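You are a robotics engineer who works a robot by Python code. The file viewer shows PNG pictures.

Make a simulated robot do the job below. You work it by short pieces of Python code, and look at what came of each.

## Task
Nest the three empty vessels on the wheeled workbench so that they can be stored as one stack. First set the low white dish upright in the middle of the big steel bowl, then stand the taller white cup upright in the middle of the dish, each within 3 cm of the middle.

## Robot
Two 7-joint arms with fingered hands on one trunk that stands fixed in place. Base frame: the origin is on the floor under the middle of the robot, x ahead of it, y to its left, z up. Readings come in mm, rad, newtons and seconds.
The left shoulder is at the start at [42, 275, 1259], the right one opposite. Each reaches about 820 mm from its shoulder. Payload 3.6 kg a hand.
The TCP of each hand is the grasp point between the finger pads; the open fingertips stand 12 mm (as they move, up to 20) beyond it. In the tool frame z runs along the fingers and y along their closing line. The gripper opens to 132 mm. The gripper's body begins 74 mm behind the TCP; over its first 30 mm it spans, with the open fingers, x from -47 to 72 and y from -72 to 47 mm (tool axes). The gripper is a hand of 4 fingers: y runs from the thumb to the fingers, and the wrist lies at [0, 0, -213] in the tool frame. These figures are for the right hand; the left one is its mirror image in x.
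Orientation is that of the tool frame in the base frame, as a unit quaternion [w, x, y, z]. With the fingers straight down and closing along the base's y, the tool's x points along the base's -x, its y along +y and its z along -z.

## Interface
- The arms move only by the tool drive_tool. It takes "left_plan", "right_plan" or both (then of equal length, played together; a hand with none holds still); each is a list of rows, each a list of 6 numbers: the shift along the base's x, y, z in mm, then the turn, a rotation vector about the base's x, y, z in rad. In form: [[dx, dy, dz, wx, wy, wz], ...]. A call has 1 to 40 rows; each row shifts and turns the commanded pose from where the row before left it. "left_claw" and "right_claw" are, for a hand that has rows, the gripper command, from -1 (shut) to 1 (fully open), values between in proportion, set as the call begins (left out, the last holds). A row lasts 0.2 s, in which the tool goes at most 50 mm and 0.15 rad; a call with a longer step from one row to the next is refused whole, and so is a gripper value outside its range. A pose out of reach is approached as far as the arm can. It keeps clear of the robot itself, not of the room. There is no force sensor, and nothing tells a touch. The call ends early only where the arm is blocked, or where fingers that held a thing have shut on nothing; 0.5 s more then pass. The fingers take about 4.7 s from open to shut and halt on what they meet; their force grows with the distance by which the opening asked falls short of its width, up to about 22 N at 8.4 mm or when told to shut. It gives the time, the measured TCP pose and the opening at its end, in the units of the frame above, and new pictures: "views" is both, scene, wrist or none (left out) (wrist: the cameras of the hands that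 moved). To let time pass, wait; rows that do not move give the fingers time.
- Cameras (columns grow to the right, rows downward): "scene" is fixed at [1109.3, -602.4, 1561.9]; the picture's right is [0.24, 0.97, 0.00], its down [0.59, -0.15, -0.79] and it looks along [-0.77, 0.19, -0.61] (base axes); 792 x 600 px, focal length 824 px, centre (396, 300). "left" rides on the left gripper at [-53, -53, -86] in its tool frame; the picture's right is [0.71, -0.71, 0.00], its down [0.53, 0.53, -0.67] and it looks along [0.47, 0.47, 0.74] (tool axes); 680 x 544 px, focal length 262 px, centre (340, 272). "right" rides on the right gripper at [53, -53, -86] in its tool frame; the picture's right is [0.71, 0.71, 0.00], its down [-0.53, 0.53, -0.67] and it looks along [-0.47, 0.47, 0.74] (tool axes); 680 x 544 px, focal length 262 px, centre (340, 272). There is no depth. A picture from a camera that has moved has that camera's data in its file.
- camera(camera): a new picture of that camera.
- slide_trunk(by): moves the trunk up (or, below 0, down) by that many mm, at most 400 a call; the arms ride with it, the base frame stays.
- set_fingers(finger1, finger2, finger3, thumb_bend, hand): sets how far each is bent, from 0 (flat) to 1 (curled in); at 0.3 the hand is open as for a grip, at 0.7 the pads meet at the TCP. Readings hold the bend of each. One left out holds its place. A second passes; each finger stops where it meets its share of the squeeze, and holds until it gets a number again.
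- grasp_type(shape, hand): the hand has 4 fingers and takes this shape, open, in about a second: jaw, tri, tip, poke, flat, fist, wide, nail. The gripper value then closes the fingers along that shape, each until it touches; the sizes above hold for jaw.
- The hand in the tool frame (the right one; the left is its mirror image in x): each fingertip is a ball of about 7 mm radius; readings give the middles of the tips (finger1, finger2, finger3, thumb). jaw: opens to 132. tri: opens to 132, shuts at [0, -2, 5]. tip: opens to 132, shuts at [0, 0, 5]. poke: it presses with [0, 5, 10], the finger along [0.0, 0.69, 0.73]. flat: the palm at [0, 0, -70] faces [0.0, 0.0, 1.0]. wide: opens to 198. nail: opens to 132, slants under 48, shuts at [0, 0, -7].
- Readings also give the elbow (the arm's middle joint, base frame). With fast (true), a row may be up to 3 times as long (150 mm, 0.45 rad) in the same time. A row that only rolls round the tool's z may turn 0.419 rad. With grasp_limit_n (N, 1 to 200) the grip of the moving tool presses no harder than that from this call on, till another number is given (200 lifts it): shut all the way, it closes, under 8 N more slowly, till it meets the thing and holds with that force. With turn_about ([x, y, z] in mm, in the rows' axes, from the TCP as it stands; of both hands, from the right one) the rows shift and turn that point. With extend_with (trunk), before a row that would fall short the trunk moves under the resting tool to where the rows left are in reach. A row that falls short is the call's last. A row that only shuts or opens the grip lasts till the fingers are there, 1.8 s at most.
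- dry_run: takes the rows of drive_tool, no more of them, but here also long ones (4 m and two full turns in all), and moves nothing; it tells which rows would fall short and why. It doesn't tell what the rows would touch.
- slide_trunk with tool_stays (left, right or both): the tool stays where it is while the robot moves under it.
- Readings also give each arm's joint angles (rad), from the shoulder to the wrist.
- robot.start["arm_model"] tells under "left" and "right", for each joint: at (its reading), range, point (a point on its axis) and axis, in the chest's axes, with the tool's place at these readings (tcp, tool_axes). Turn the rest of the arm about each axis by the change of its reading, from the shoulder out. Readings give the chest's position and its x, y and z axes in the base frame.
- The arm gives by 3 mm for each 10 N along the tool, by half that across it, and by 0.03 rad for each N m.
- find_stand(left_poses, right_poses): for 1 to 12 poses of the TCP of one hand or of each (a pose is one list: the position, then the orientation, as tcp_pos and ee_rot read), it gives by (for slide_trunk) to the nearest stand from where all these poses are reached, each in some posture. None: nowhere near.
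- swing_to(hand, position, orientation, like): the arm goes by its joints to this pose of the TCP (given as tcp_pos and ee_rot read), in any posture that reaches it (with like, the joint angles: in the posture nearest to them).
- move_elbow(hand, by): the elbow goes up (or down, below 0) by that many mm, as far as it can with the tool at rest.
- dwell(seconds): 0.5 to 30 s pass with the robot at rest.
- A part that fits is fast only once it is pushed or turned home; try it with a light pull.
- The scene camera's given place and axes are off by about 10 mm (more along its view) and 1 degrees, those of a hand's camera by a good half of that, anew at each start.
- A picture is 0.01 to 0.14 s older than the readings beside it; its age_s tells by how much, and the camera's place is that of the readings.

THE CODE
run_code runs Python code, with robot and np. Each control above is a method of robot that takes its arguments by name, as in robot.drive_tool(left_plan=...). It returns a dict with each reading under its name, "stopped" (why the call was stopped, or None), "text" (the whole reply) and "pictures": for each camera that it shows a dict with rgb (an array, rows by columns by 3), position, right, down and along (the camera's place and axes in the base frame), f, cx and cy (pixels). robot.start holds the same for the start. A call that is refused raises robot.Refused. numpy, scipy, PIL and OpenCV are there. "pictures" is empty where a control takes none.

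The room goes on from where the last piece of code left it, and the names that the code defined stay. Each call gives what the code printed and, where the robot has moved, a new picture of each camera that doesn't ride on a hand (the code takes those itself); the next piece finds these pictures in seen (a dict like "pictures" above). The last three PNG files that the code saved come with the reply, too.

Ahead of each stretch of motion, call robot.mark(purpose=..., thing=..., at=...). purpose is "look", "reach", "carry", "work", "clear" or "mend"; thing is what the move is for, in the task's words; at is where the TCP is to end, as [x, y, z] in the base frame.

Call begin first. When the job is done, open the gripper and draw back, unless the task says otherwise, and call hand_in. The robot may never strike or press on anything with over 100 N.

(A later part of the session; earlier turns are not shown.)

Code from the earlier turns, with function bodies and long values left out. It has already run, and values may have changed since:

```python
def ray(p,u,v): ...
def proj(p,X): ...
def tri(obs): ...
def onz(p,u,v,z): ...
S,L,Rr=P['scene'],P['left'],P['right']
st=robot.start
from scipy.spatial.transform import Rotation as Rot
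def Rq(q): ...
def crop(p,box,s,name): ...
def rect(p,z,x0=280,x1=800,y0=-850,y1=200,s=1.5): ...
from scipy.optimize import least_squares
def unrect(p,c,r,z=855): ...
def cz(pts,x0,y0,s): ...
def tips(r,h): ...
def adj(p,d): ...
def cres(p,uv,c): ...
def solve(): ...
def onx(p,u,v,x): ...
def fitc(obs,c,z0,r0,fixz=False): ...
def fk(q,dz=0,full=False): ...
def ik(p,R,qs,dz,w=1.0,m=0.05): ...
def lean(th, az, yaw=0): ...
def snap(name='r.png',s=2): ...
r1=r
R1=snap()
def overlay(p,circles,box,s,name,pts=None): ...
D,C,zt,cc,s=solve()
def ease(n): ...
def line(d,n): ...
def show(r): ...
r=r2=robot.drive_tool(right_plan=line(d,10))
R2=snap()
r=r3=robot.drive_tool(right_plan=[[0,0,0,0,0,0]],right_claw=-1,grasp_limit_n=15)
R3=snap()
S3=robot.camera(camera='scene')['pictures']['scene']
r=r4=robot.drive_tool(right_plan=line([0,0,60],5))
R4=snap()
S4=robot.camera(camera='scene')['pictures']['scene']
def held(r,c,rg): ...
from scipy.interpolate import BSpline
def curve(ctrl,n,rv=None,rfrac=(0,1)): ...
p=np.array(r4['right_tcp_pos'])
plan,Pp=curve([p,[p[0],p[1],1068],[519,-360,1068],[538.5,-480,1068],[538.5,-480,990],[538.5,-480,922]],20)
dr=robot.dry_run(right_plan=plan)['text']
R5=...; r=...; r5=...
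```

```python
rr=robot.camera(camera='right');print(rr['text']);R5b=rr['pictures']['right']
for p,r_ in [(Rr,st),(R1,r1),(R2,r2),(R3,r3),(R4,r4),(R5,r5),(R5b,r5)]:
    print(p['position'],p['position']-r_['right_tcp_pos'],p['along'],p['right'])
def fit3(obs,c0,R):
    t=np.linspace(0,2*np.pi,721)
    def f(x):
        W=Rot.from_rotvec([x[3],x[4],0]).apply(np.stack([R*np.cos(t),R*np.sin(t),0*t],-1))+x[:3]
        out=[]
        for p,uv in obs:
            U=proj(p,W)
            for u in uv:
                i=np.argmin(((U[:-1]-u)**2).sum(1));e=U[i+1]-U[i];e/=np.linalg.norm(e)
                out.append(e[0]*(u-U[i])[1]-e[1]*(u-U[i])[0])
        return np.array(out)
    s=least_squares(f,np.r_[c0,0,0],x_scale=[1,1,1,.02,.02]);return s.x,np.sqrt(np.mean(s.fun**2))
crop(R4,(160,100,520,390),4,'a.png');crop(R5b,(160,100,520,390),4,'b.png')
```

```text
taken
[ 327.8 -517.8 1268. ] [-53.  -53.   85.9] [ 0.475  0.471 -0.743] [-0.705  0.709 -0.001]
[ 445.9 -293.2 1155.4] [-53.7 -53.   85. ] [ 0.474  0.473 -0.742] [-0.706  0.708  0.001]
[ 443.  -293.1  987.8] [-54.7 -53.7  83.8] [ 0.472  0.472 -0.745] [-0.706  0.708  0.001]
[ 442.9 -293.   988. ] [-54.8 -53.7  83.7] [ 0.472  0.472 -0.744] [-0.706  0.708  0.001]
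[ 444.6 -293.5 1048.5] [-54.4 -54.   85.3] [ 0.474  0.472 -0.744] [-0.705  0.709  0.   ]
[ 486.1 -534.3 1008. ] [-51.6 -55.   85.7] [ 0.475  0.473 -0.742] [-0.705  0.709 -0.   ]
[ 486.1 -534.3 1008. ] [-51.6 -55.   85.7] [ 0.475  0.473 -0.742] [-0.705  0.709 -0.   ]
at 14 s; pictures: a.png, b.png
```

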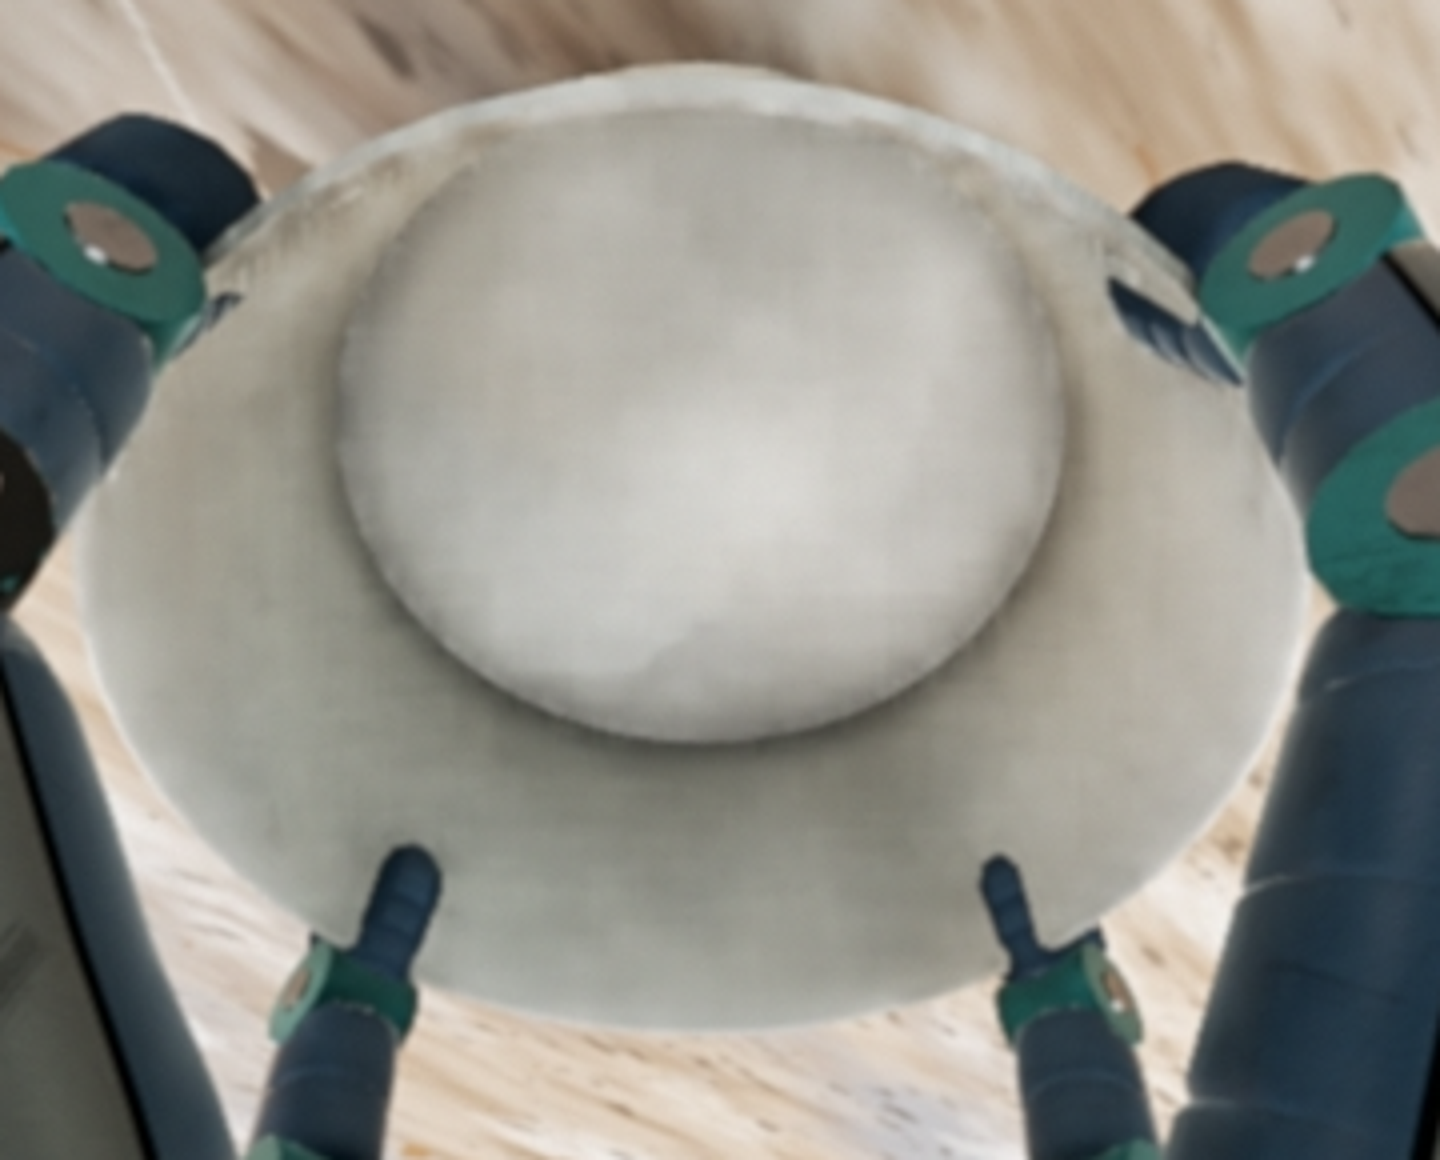

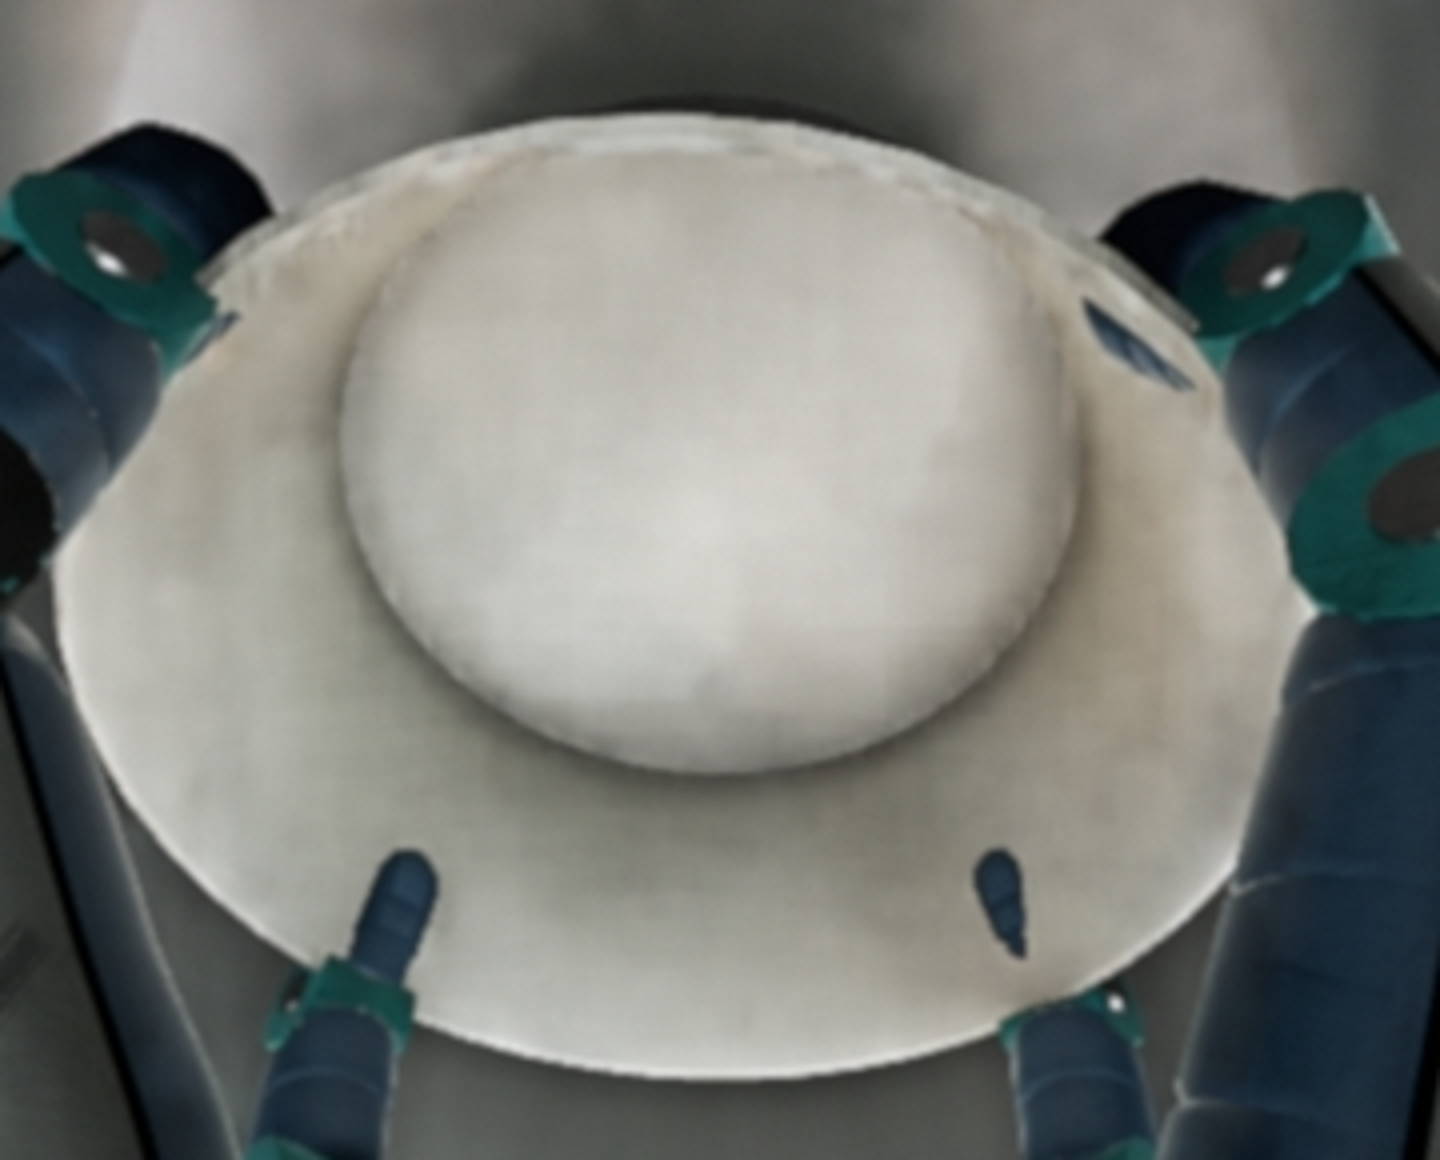

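```python
Rt0=Rq(st['right_ee_rot'])
camT={k:Rt0.inv().apply(Rr[k]) for k in ['right','down','along']};camT['position']=np.array([53.,-53.2,-85.6])
def camat(p,r):
    R=Rq(r['right_ee_rot']);q=dict(p)
    for k in ['right','down','along']:q[k]=R.apply(camT[k])
    q['position']=R.apply(camT['position'])+r['right_tcp_pos'];return adj(q,D['right'])
def fitpose(obs,c0):
    t=np.linspace(0,2*np.pi,1441)
    def f(x):
        out=[]
        for p,uv,R,h in obs:
            W=Rot.from_rotvec([x[3],x[4],0]).apply(np.stack([R*np.cos(t),R*np.sin(t),0*t+h],-1))+x[:3]
            U=proj(p,W)
            for u in uv:
                i=np.argmin(((U[:-1]-u)**2).sum(1));e=U[i+1]-U[i];e/=np.linalg.norm(e)
                out.append(e[0]*(u-U[i])[1]-e[1]*(u-U[i])[0])
        return np.array(out)
    s=least_squares(f,np.r_[c0,0,0],x_scale=[1,1,1,.02,.02]);return s.x,np.sqrt(np.mean(s.fun**2))
z4=lambda a:cz(a,160,100,4)
c4=camat(R4,r4);c5=camat(R5,r5)
x4=fitpose([(c4,z4([(72,560),(100,700),(200,845),(500,1003),(700,1033),(900,1008),(1180,868),(1285,720),(1310,600),(1050,160),(880,92),(520,90),(350,155)]),60.4,0),
 (c4,z4([(338,430),(380,580),(520,702),(700,744),(880,700),(1020,575),(1064,430),(1020,260),(390,240)]),49.3,-47.5)],r4['right_tcp_pos'])
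x5=fitpose([(c5,z4([(55,580),(75,710),(160,850),(300,965),(520,1055),(730,1081),(940,1050),(1140,950),(1230,868),(1040,205),(860,137),(660,111),(480,132),(320,195)]),60.4,0),
 (c5,z4([(340,440),(385,600),(530,727),(720,774),(900,725),(1040,595),(1080,450),(1040,295),(390,275)]),49.3,-47.5)],r5['right_tcp_pos'])
print(x4,x4[0][:3]-r4['right_tcp_pos']);print(x5,x5[0][:3]-r5['right_tcp_pos'])
# bowl floor outline
def fitc2(obs,c,z0,r0):
    return fitc(obs,c,z0,r0)
ring=np.array([(330,0),(275,80),(250,180),(250,280),(1030,0),(1075,100),(1090,200),(1085,300)])/2
print(fitc([(c5,ring)],cc['bowl'],870,95))
overlay(c5,[[*cc['bowl'][:2],860,rr_] for rr_ in (70,90)],(0,0,680,544),2,'a.png')
```

```text
(array([ 500.953, -238.732,  968.36 ,   -0.01 ,   -0.006]), np.float64(0.7819568256739714)) [1.953 0.768 5.16 ]
(array([ 541.414, -478.275,  932.384,    0.025,    0.012]), np.float64(0.8234128288551508)) [ 3.714  1.025 10.084]
(array([876.78 , 103.581]), np.float64(2.8255814241061725))
at 14 s; pictures: a.png
```

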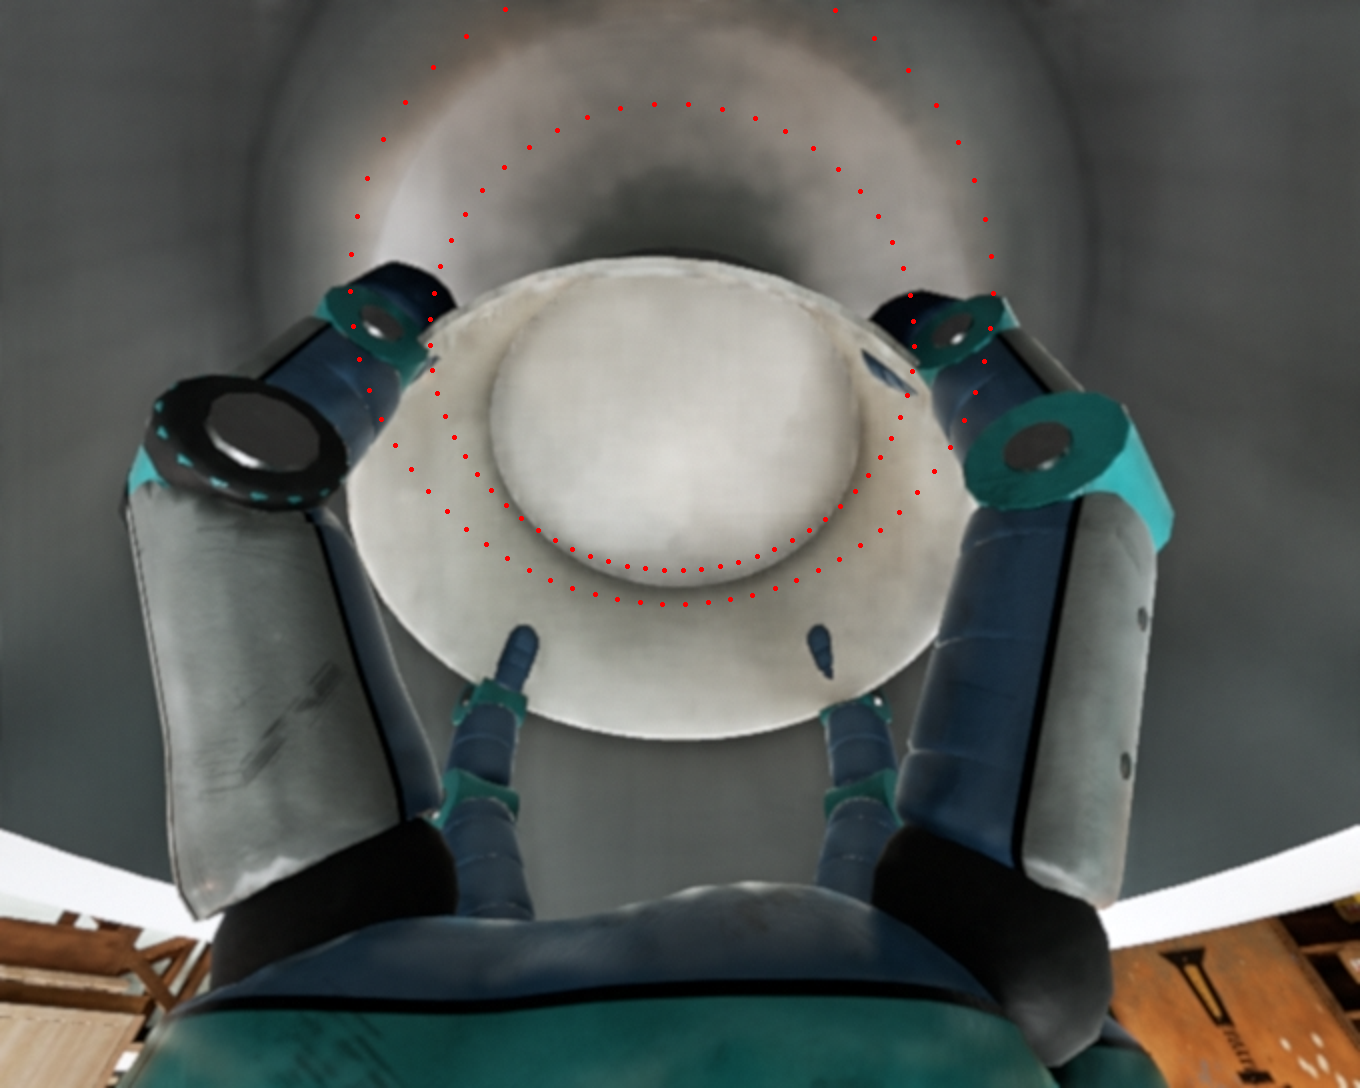

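```python
r=r6=robot.drive_tool(right_plan=line([0,0,-6],3));show(r)
R6=snap();S6=robot.camera(camera='scene')['pictures']['scene']
crop(R6,(160,100,520,390),4,'b.png')
```

```text
stopped None t 15.6
  right_tcp_pos [537.2, -479.0, 915.4]
  right_ee_rot [0.001, 0.001, 1.0, 0.001]
  right_grip_width 109.5
  right_shape jaw
  right_bend [0.4, 0.37, 0.36, 0.37]
  right_fingertips [[56.3, -0.8, 5.9], [0.2, 61.5, 5.9], [-63.2, -0.3, 4.7], [-0.3, -62.4, 5.7]]
  right_joint angles [1.065, 1.075, -1.192, 1.052, -1.587, 1.335, 1.751]
  right_elbow [256.3, -501.2, 1201.2]
  right joints allow a turn about the tool's z of [1.222, -4.712]
at 16 s; pictures: scene, r.png, b.png
```

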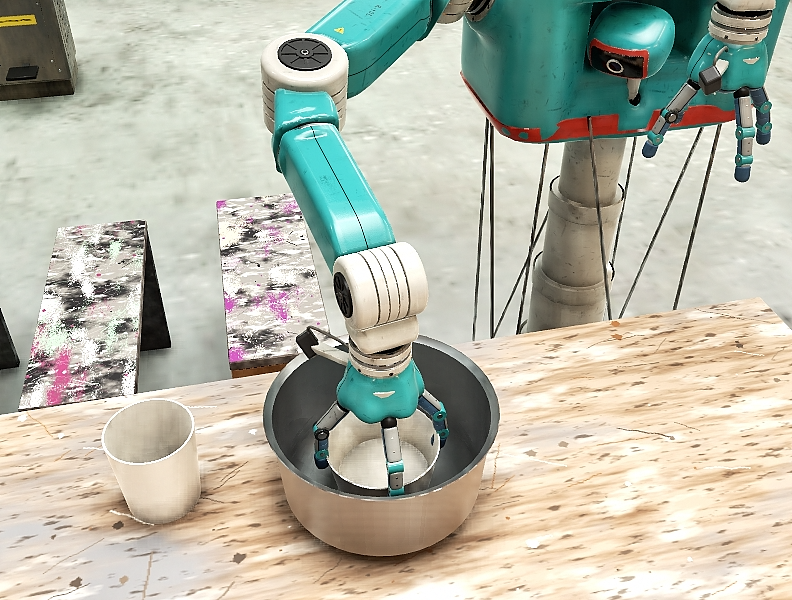

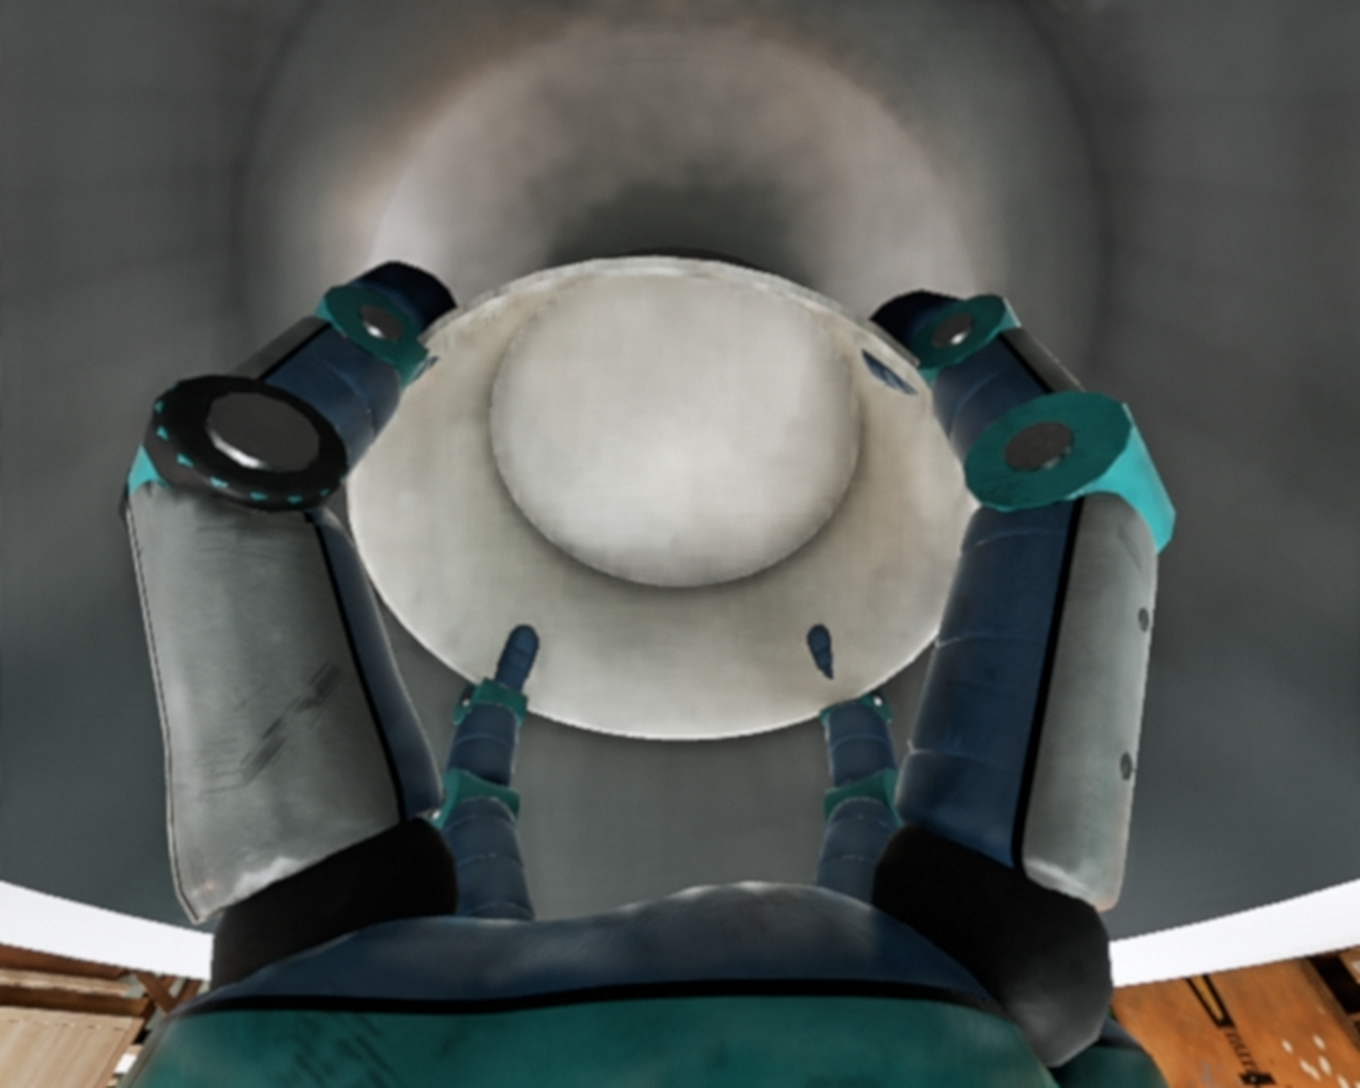

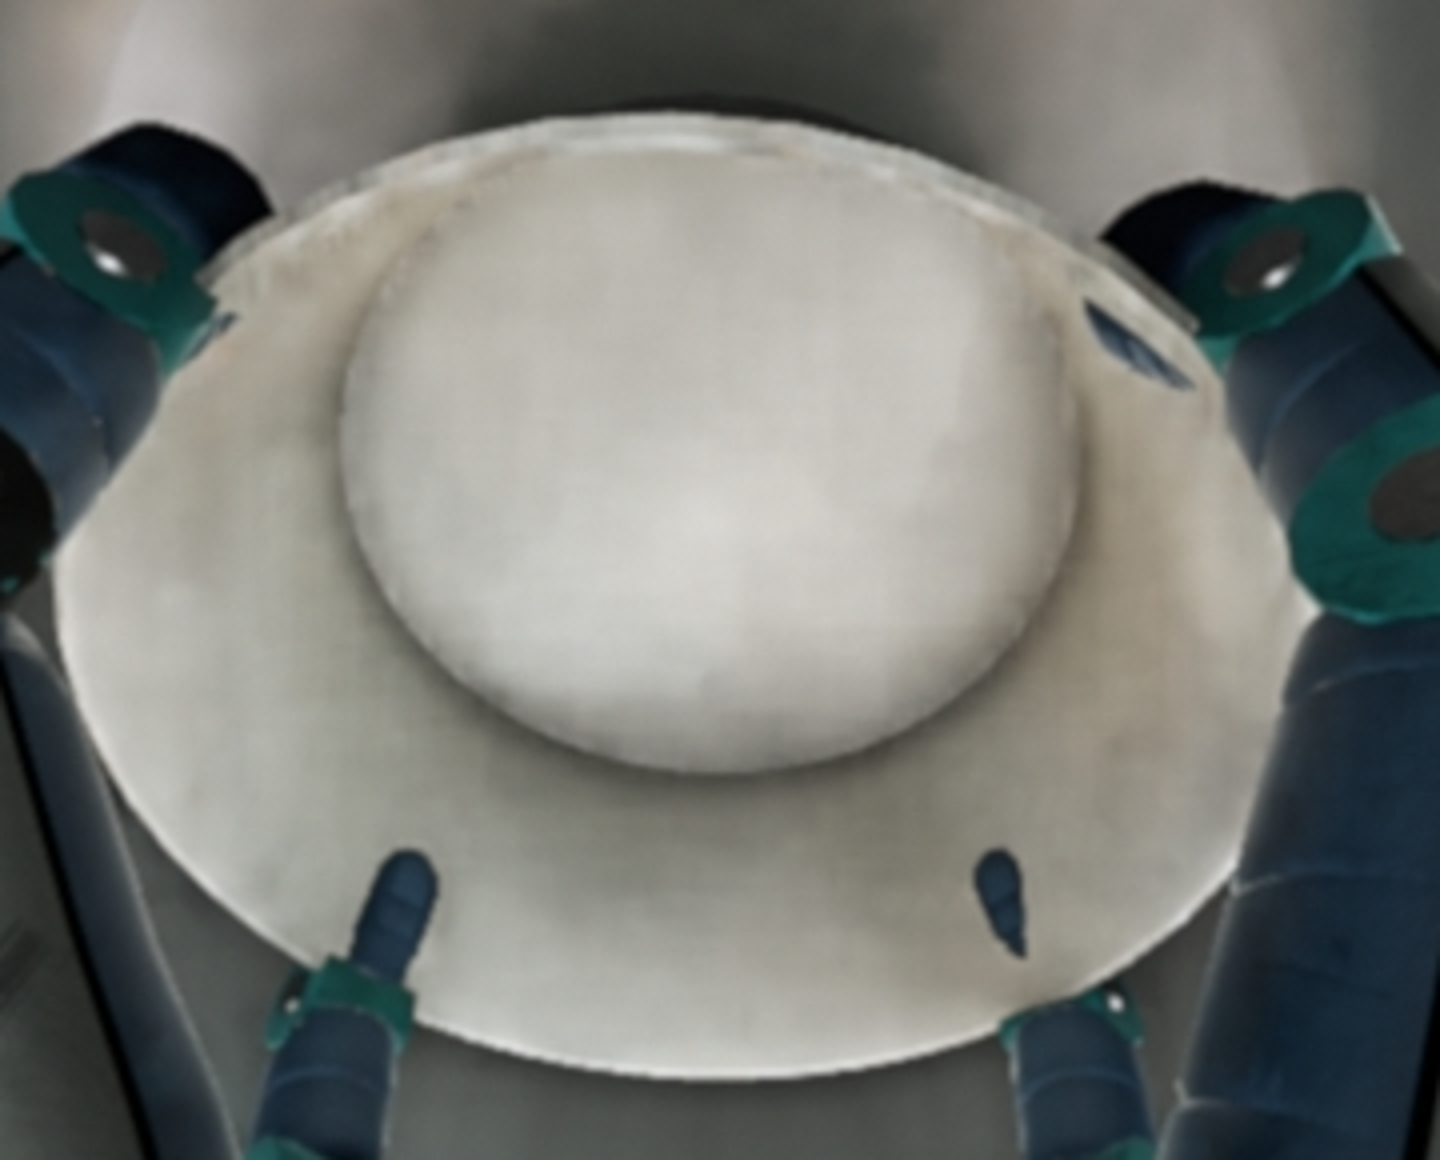

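```python
r=r7=robot.drive_tool(right_plan=line([-0.5,-1,-13],5));show(r)
R7=snap();S7=robot.camera(camera='scene')['pictures']['scene']
crop(R7,(160,100,520,390),4,'b.png')
overlay(adj(S7,D['scene']),[cc['bowl']],(250,280,520,570),4,'a.png',tips(r,'right'))
```

```text
stopped None t 17.1
  right_tcp_pos [537.2, -479.8, 903.5]
  right_ee_rot [0.002, 0.001, 1.0, -0.001]
  right_grip_width 109.3
  right_shape jaw
  right_bend [0.4, 0.37, 0.36, 0.37]
  right_fingertips [[56.3, -0.8, 5.9], [0.2, 61.5, 5.9], [-63.2, -0.3, 4.7], [-0.3, -62.4, 5.7]]
  right_joint angles [1.049, 1.058, -1.196, 1.04, -1.597, 1.311, 1.751]
  right_elbow [256.9, -500.2, 1191.4]
  right joints allow a turn about the tool's z of [1.222, -4.712]
at 17 s; pictures: scene, r.png, b.png, a.png
```

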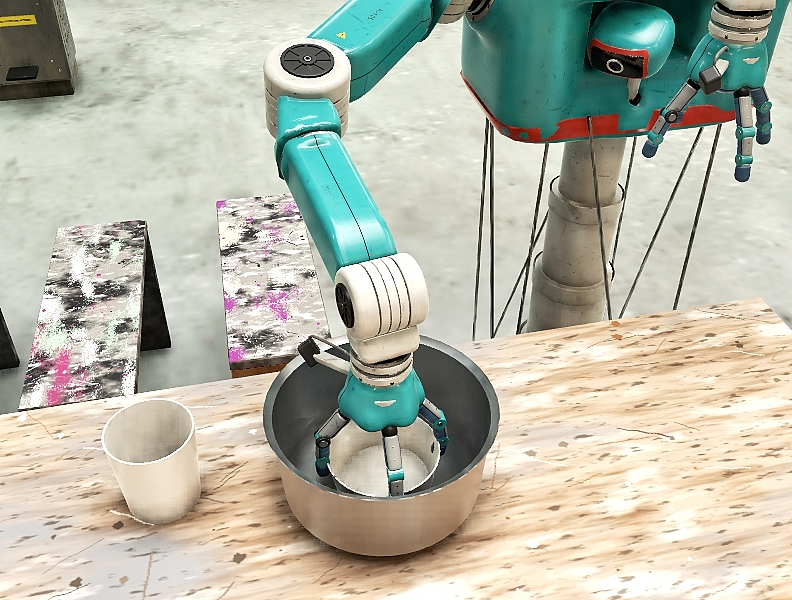

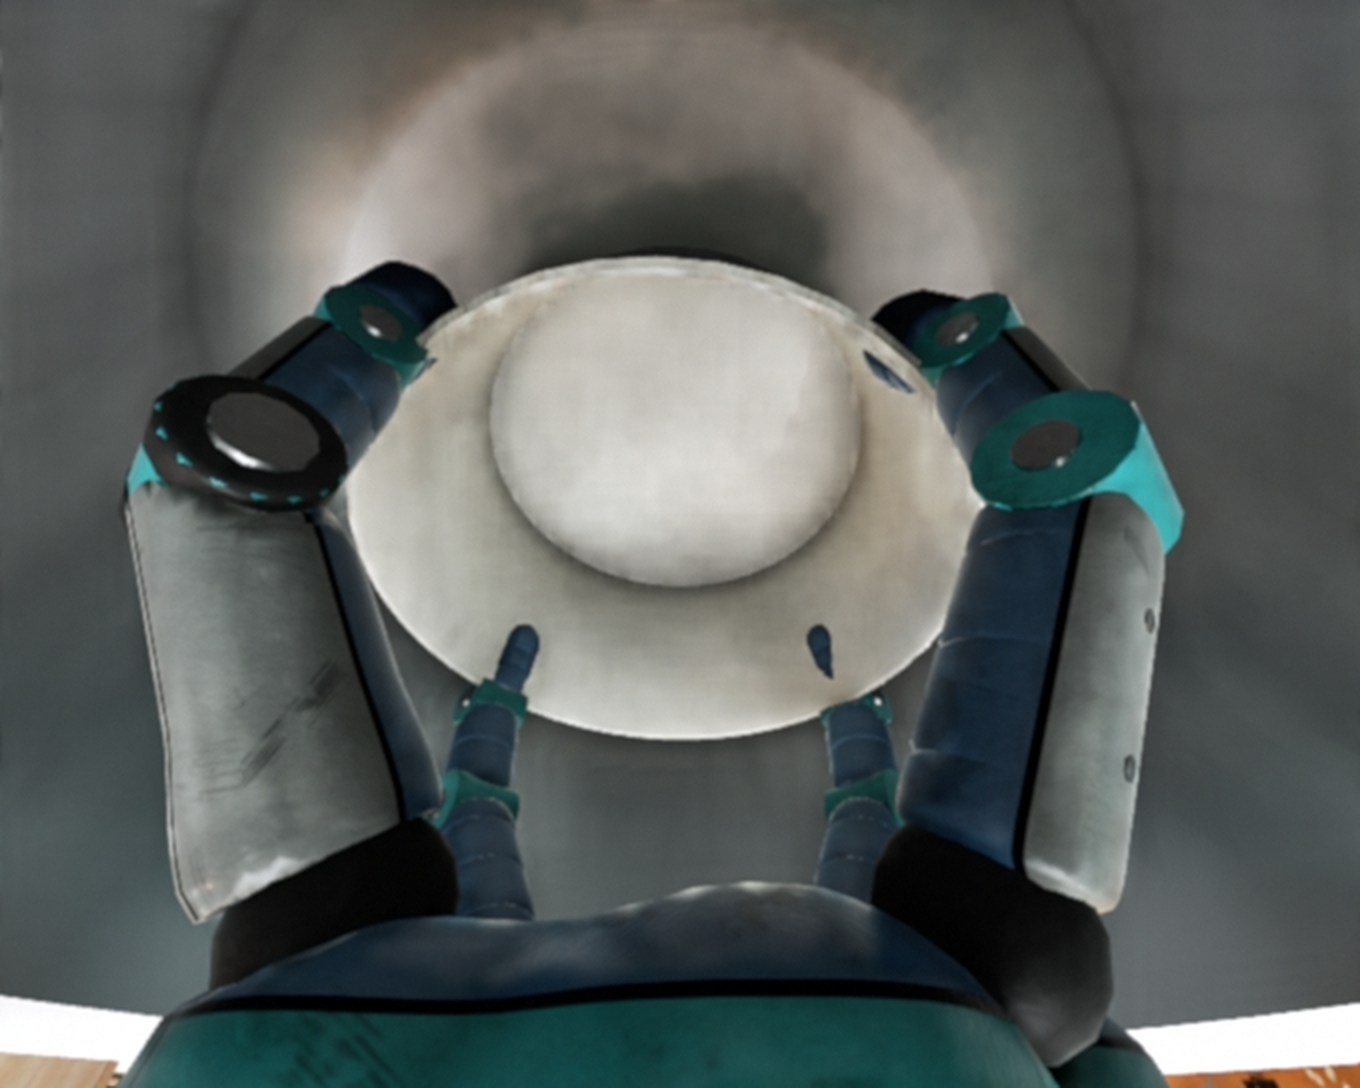

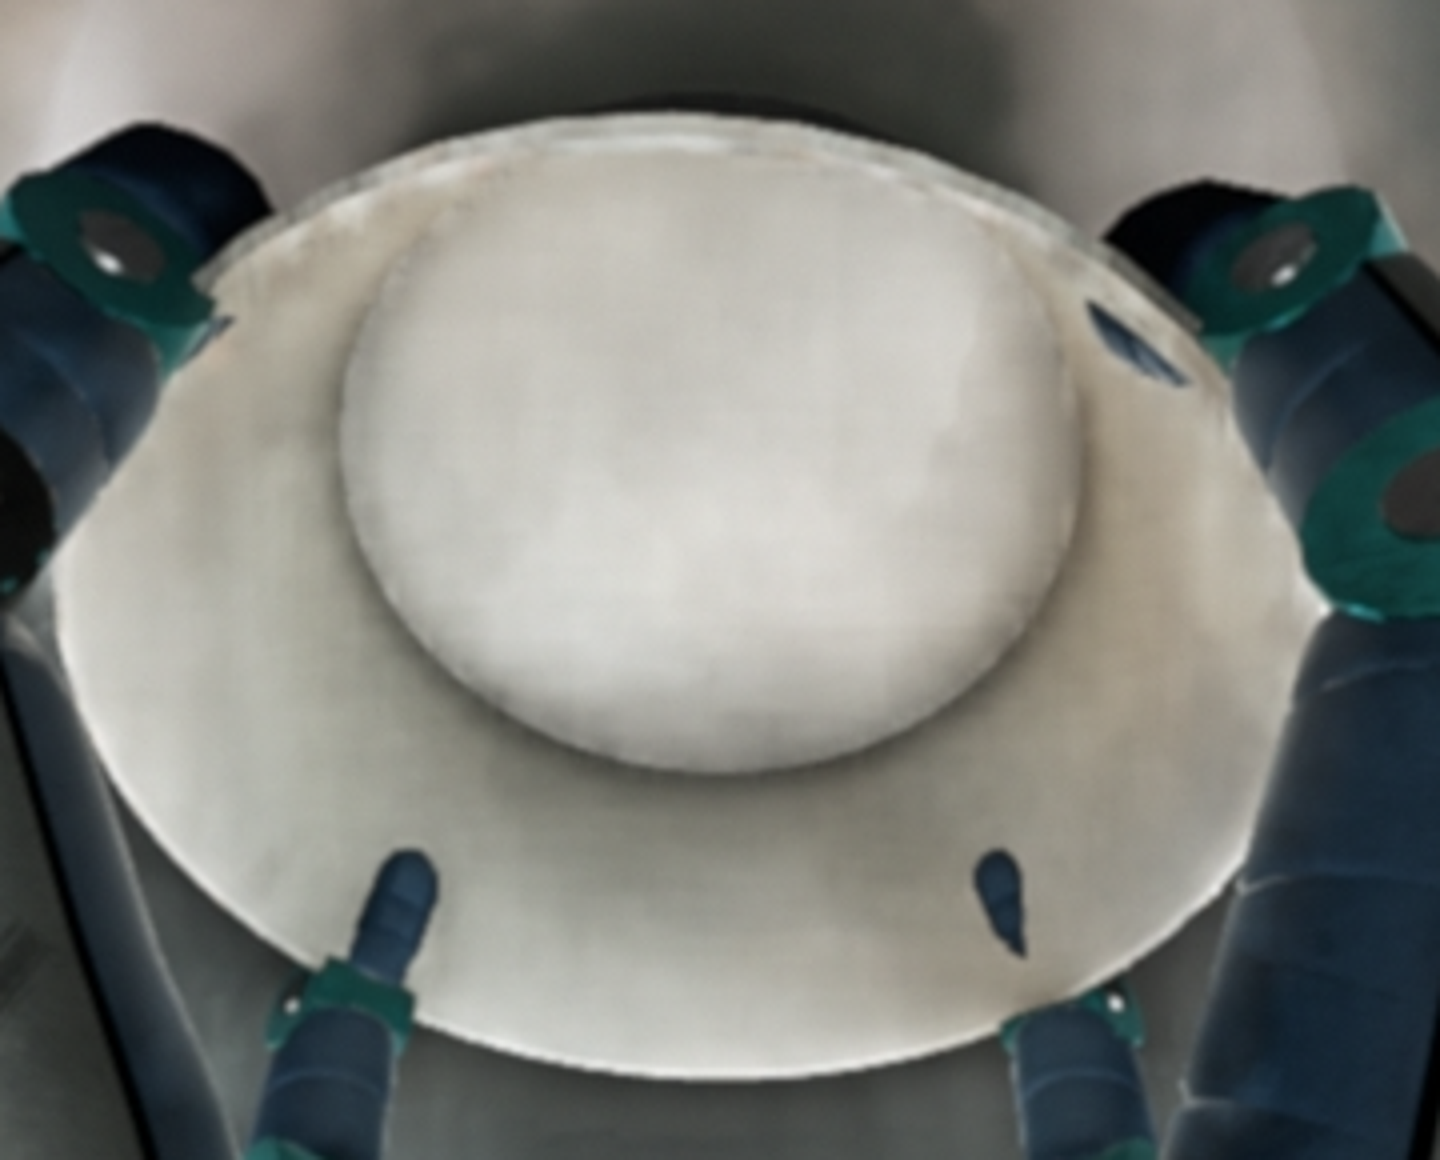

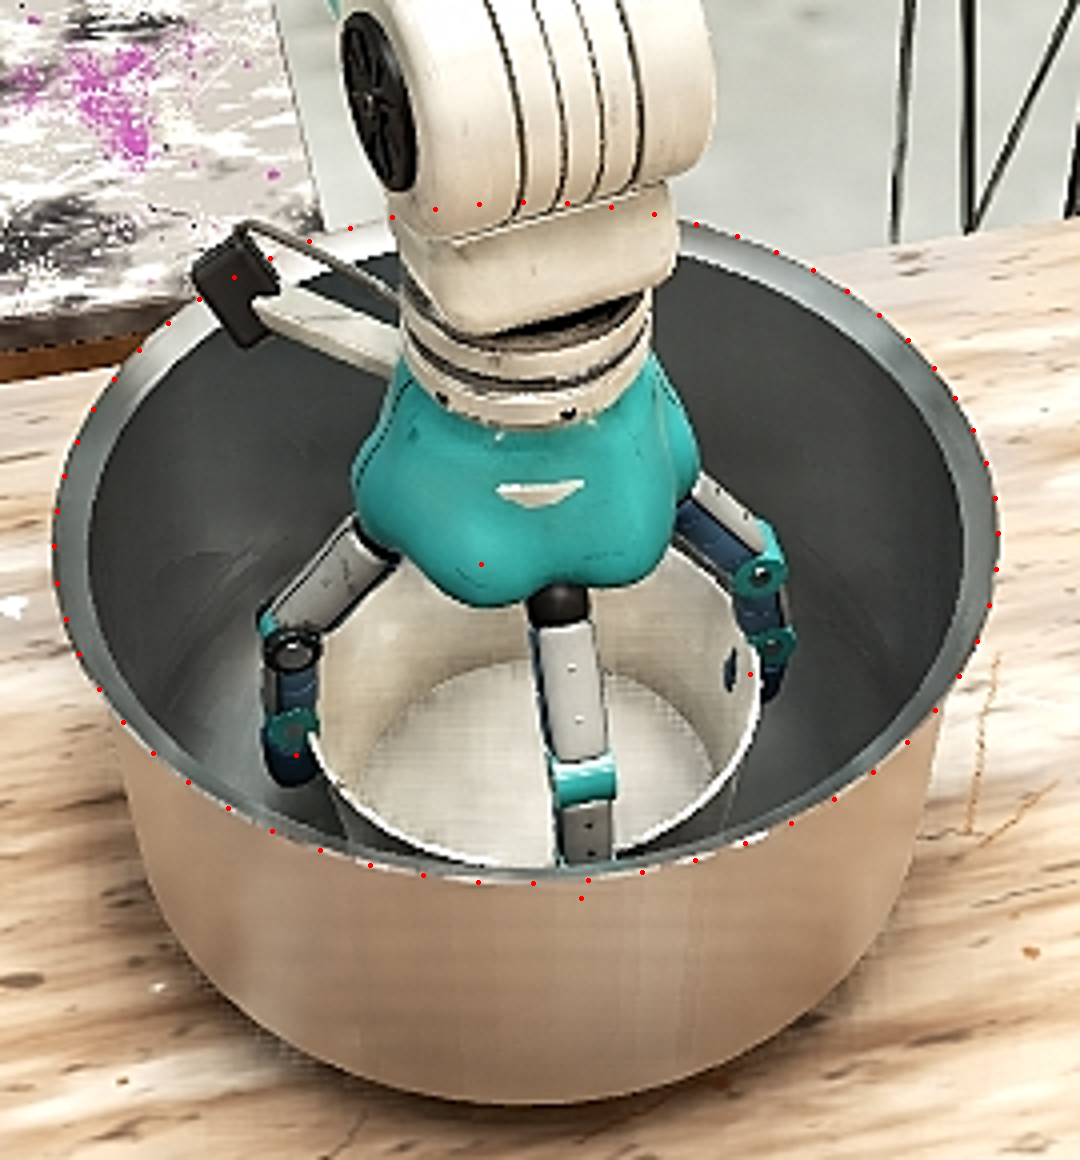

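```python
robot.mark(purpose='clear',thing='low white dish',at=[538,-480,1000])
r=r8=robot.drive_tool(right_plan=[[0,0,0,0,0,0]],right_claw=1);show(r)
R8=snap();S8=robot.camera(camera='scene')['pictures']['scene']
crop(R8,(160,100,520,390),4,'b.png')
overlay(adj(S8,D['scene']),[cc['bowl']],(250,280,520,570),4,'a.png',tips(r,'right'))
```

```text
stopped None t 18.2
  right_tcp_pos [537.5, -479.4, 902.7]
  right_ee_rot [0.001, 0.001, 1.0, 0.001]
  right_grip_width 131.8
  right_shape jaw
  right_bend [0.3, 0.29, 0.3, 0.3]
  right_fingertips [[71.6, -0.2, 6.4], [-0.5, 73.0, 6.5], [-73.7, 0.3, 5.6], [-0.2, -73.2, 6.5]]
  right_joint angles [1.047, 1.058, -1.196, 1.037, -1.593, 1.311, 1.747]
  right_elbow [256.9, -500.2, 1191.4]
  right joints allow a turn about the tool's z of [1.222, -4.712]
at 18 s; pictures: scene, r.png, b.png, a.png
```

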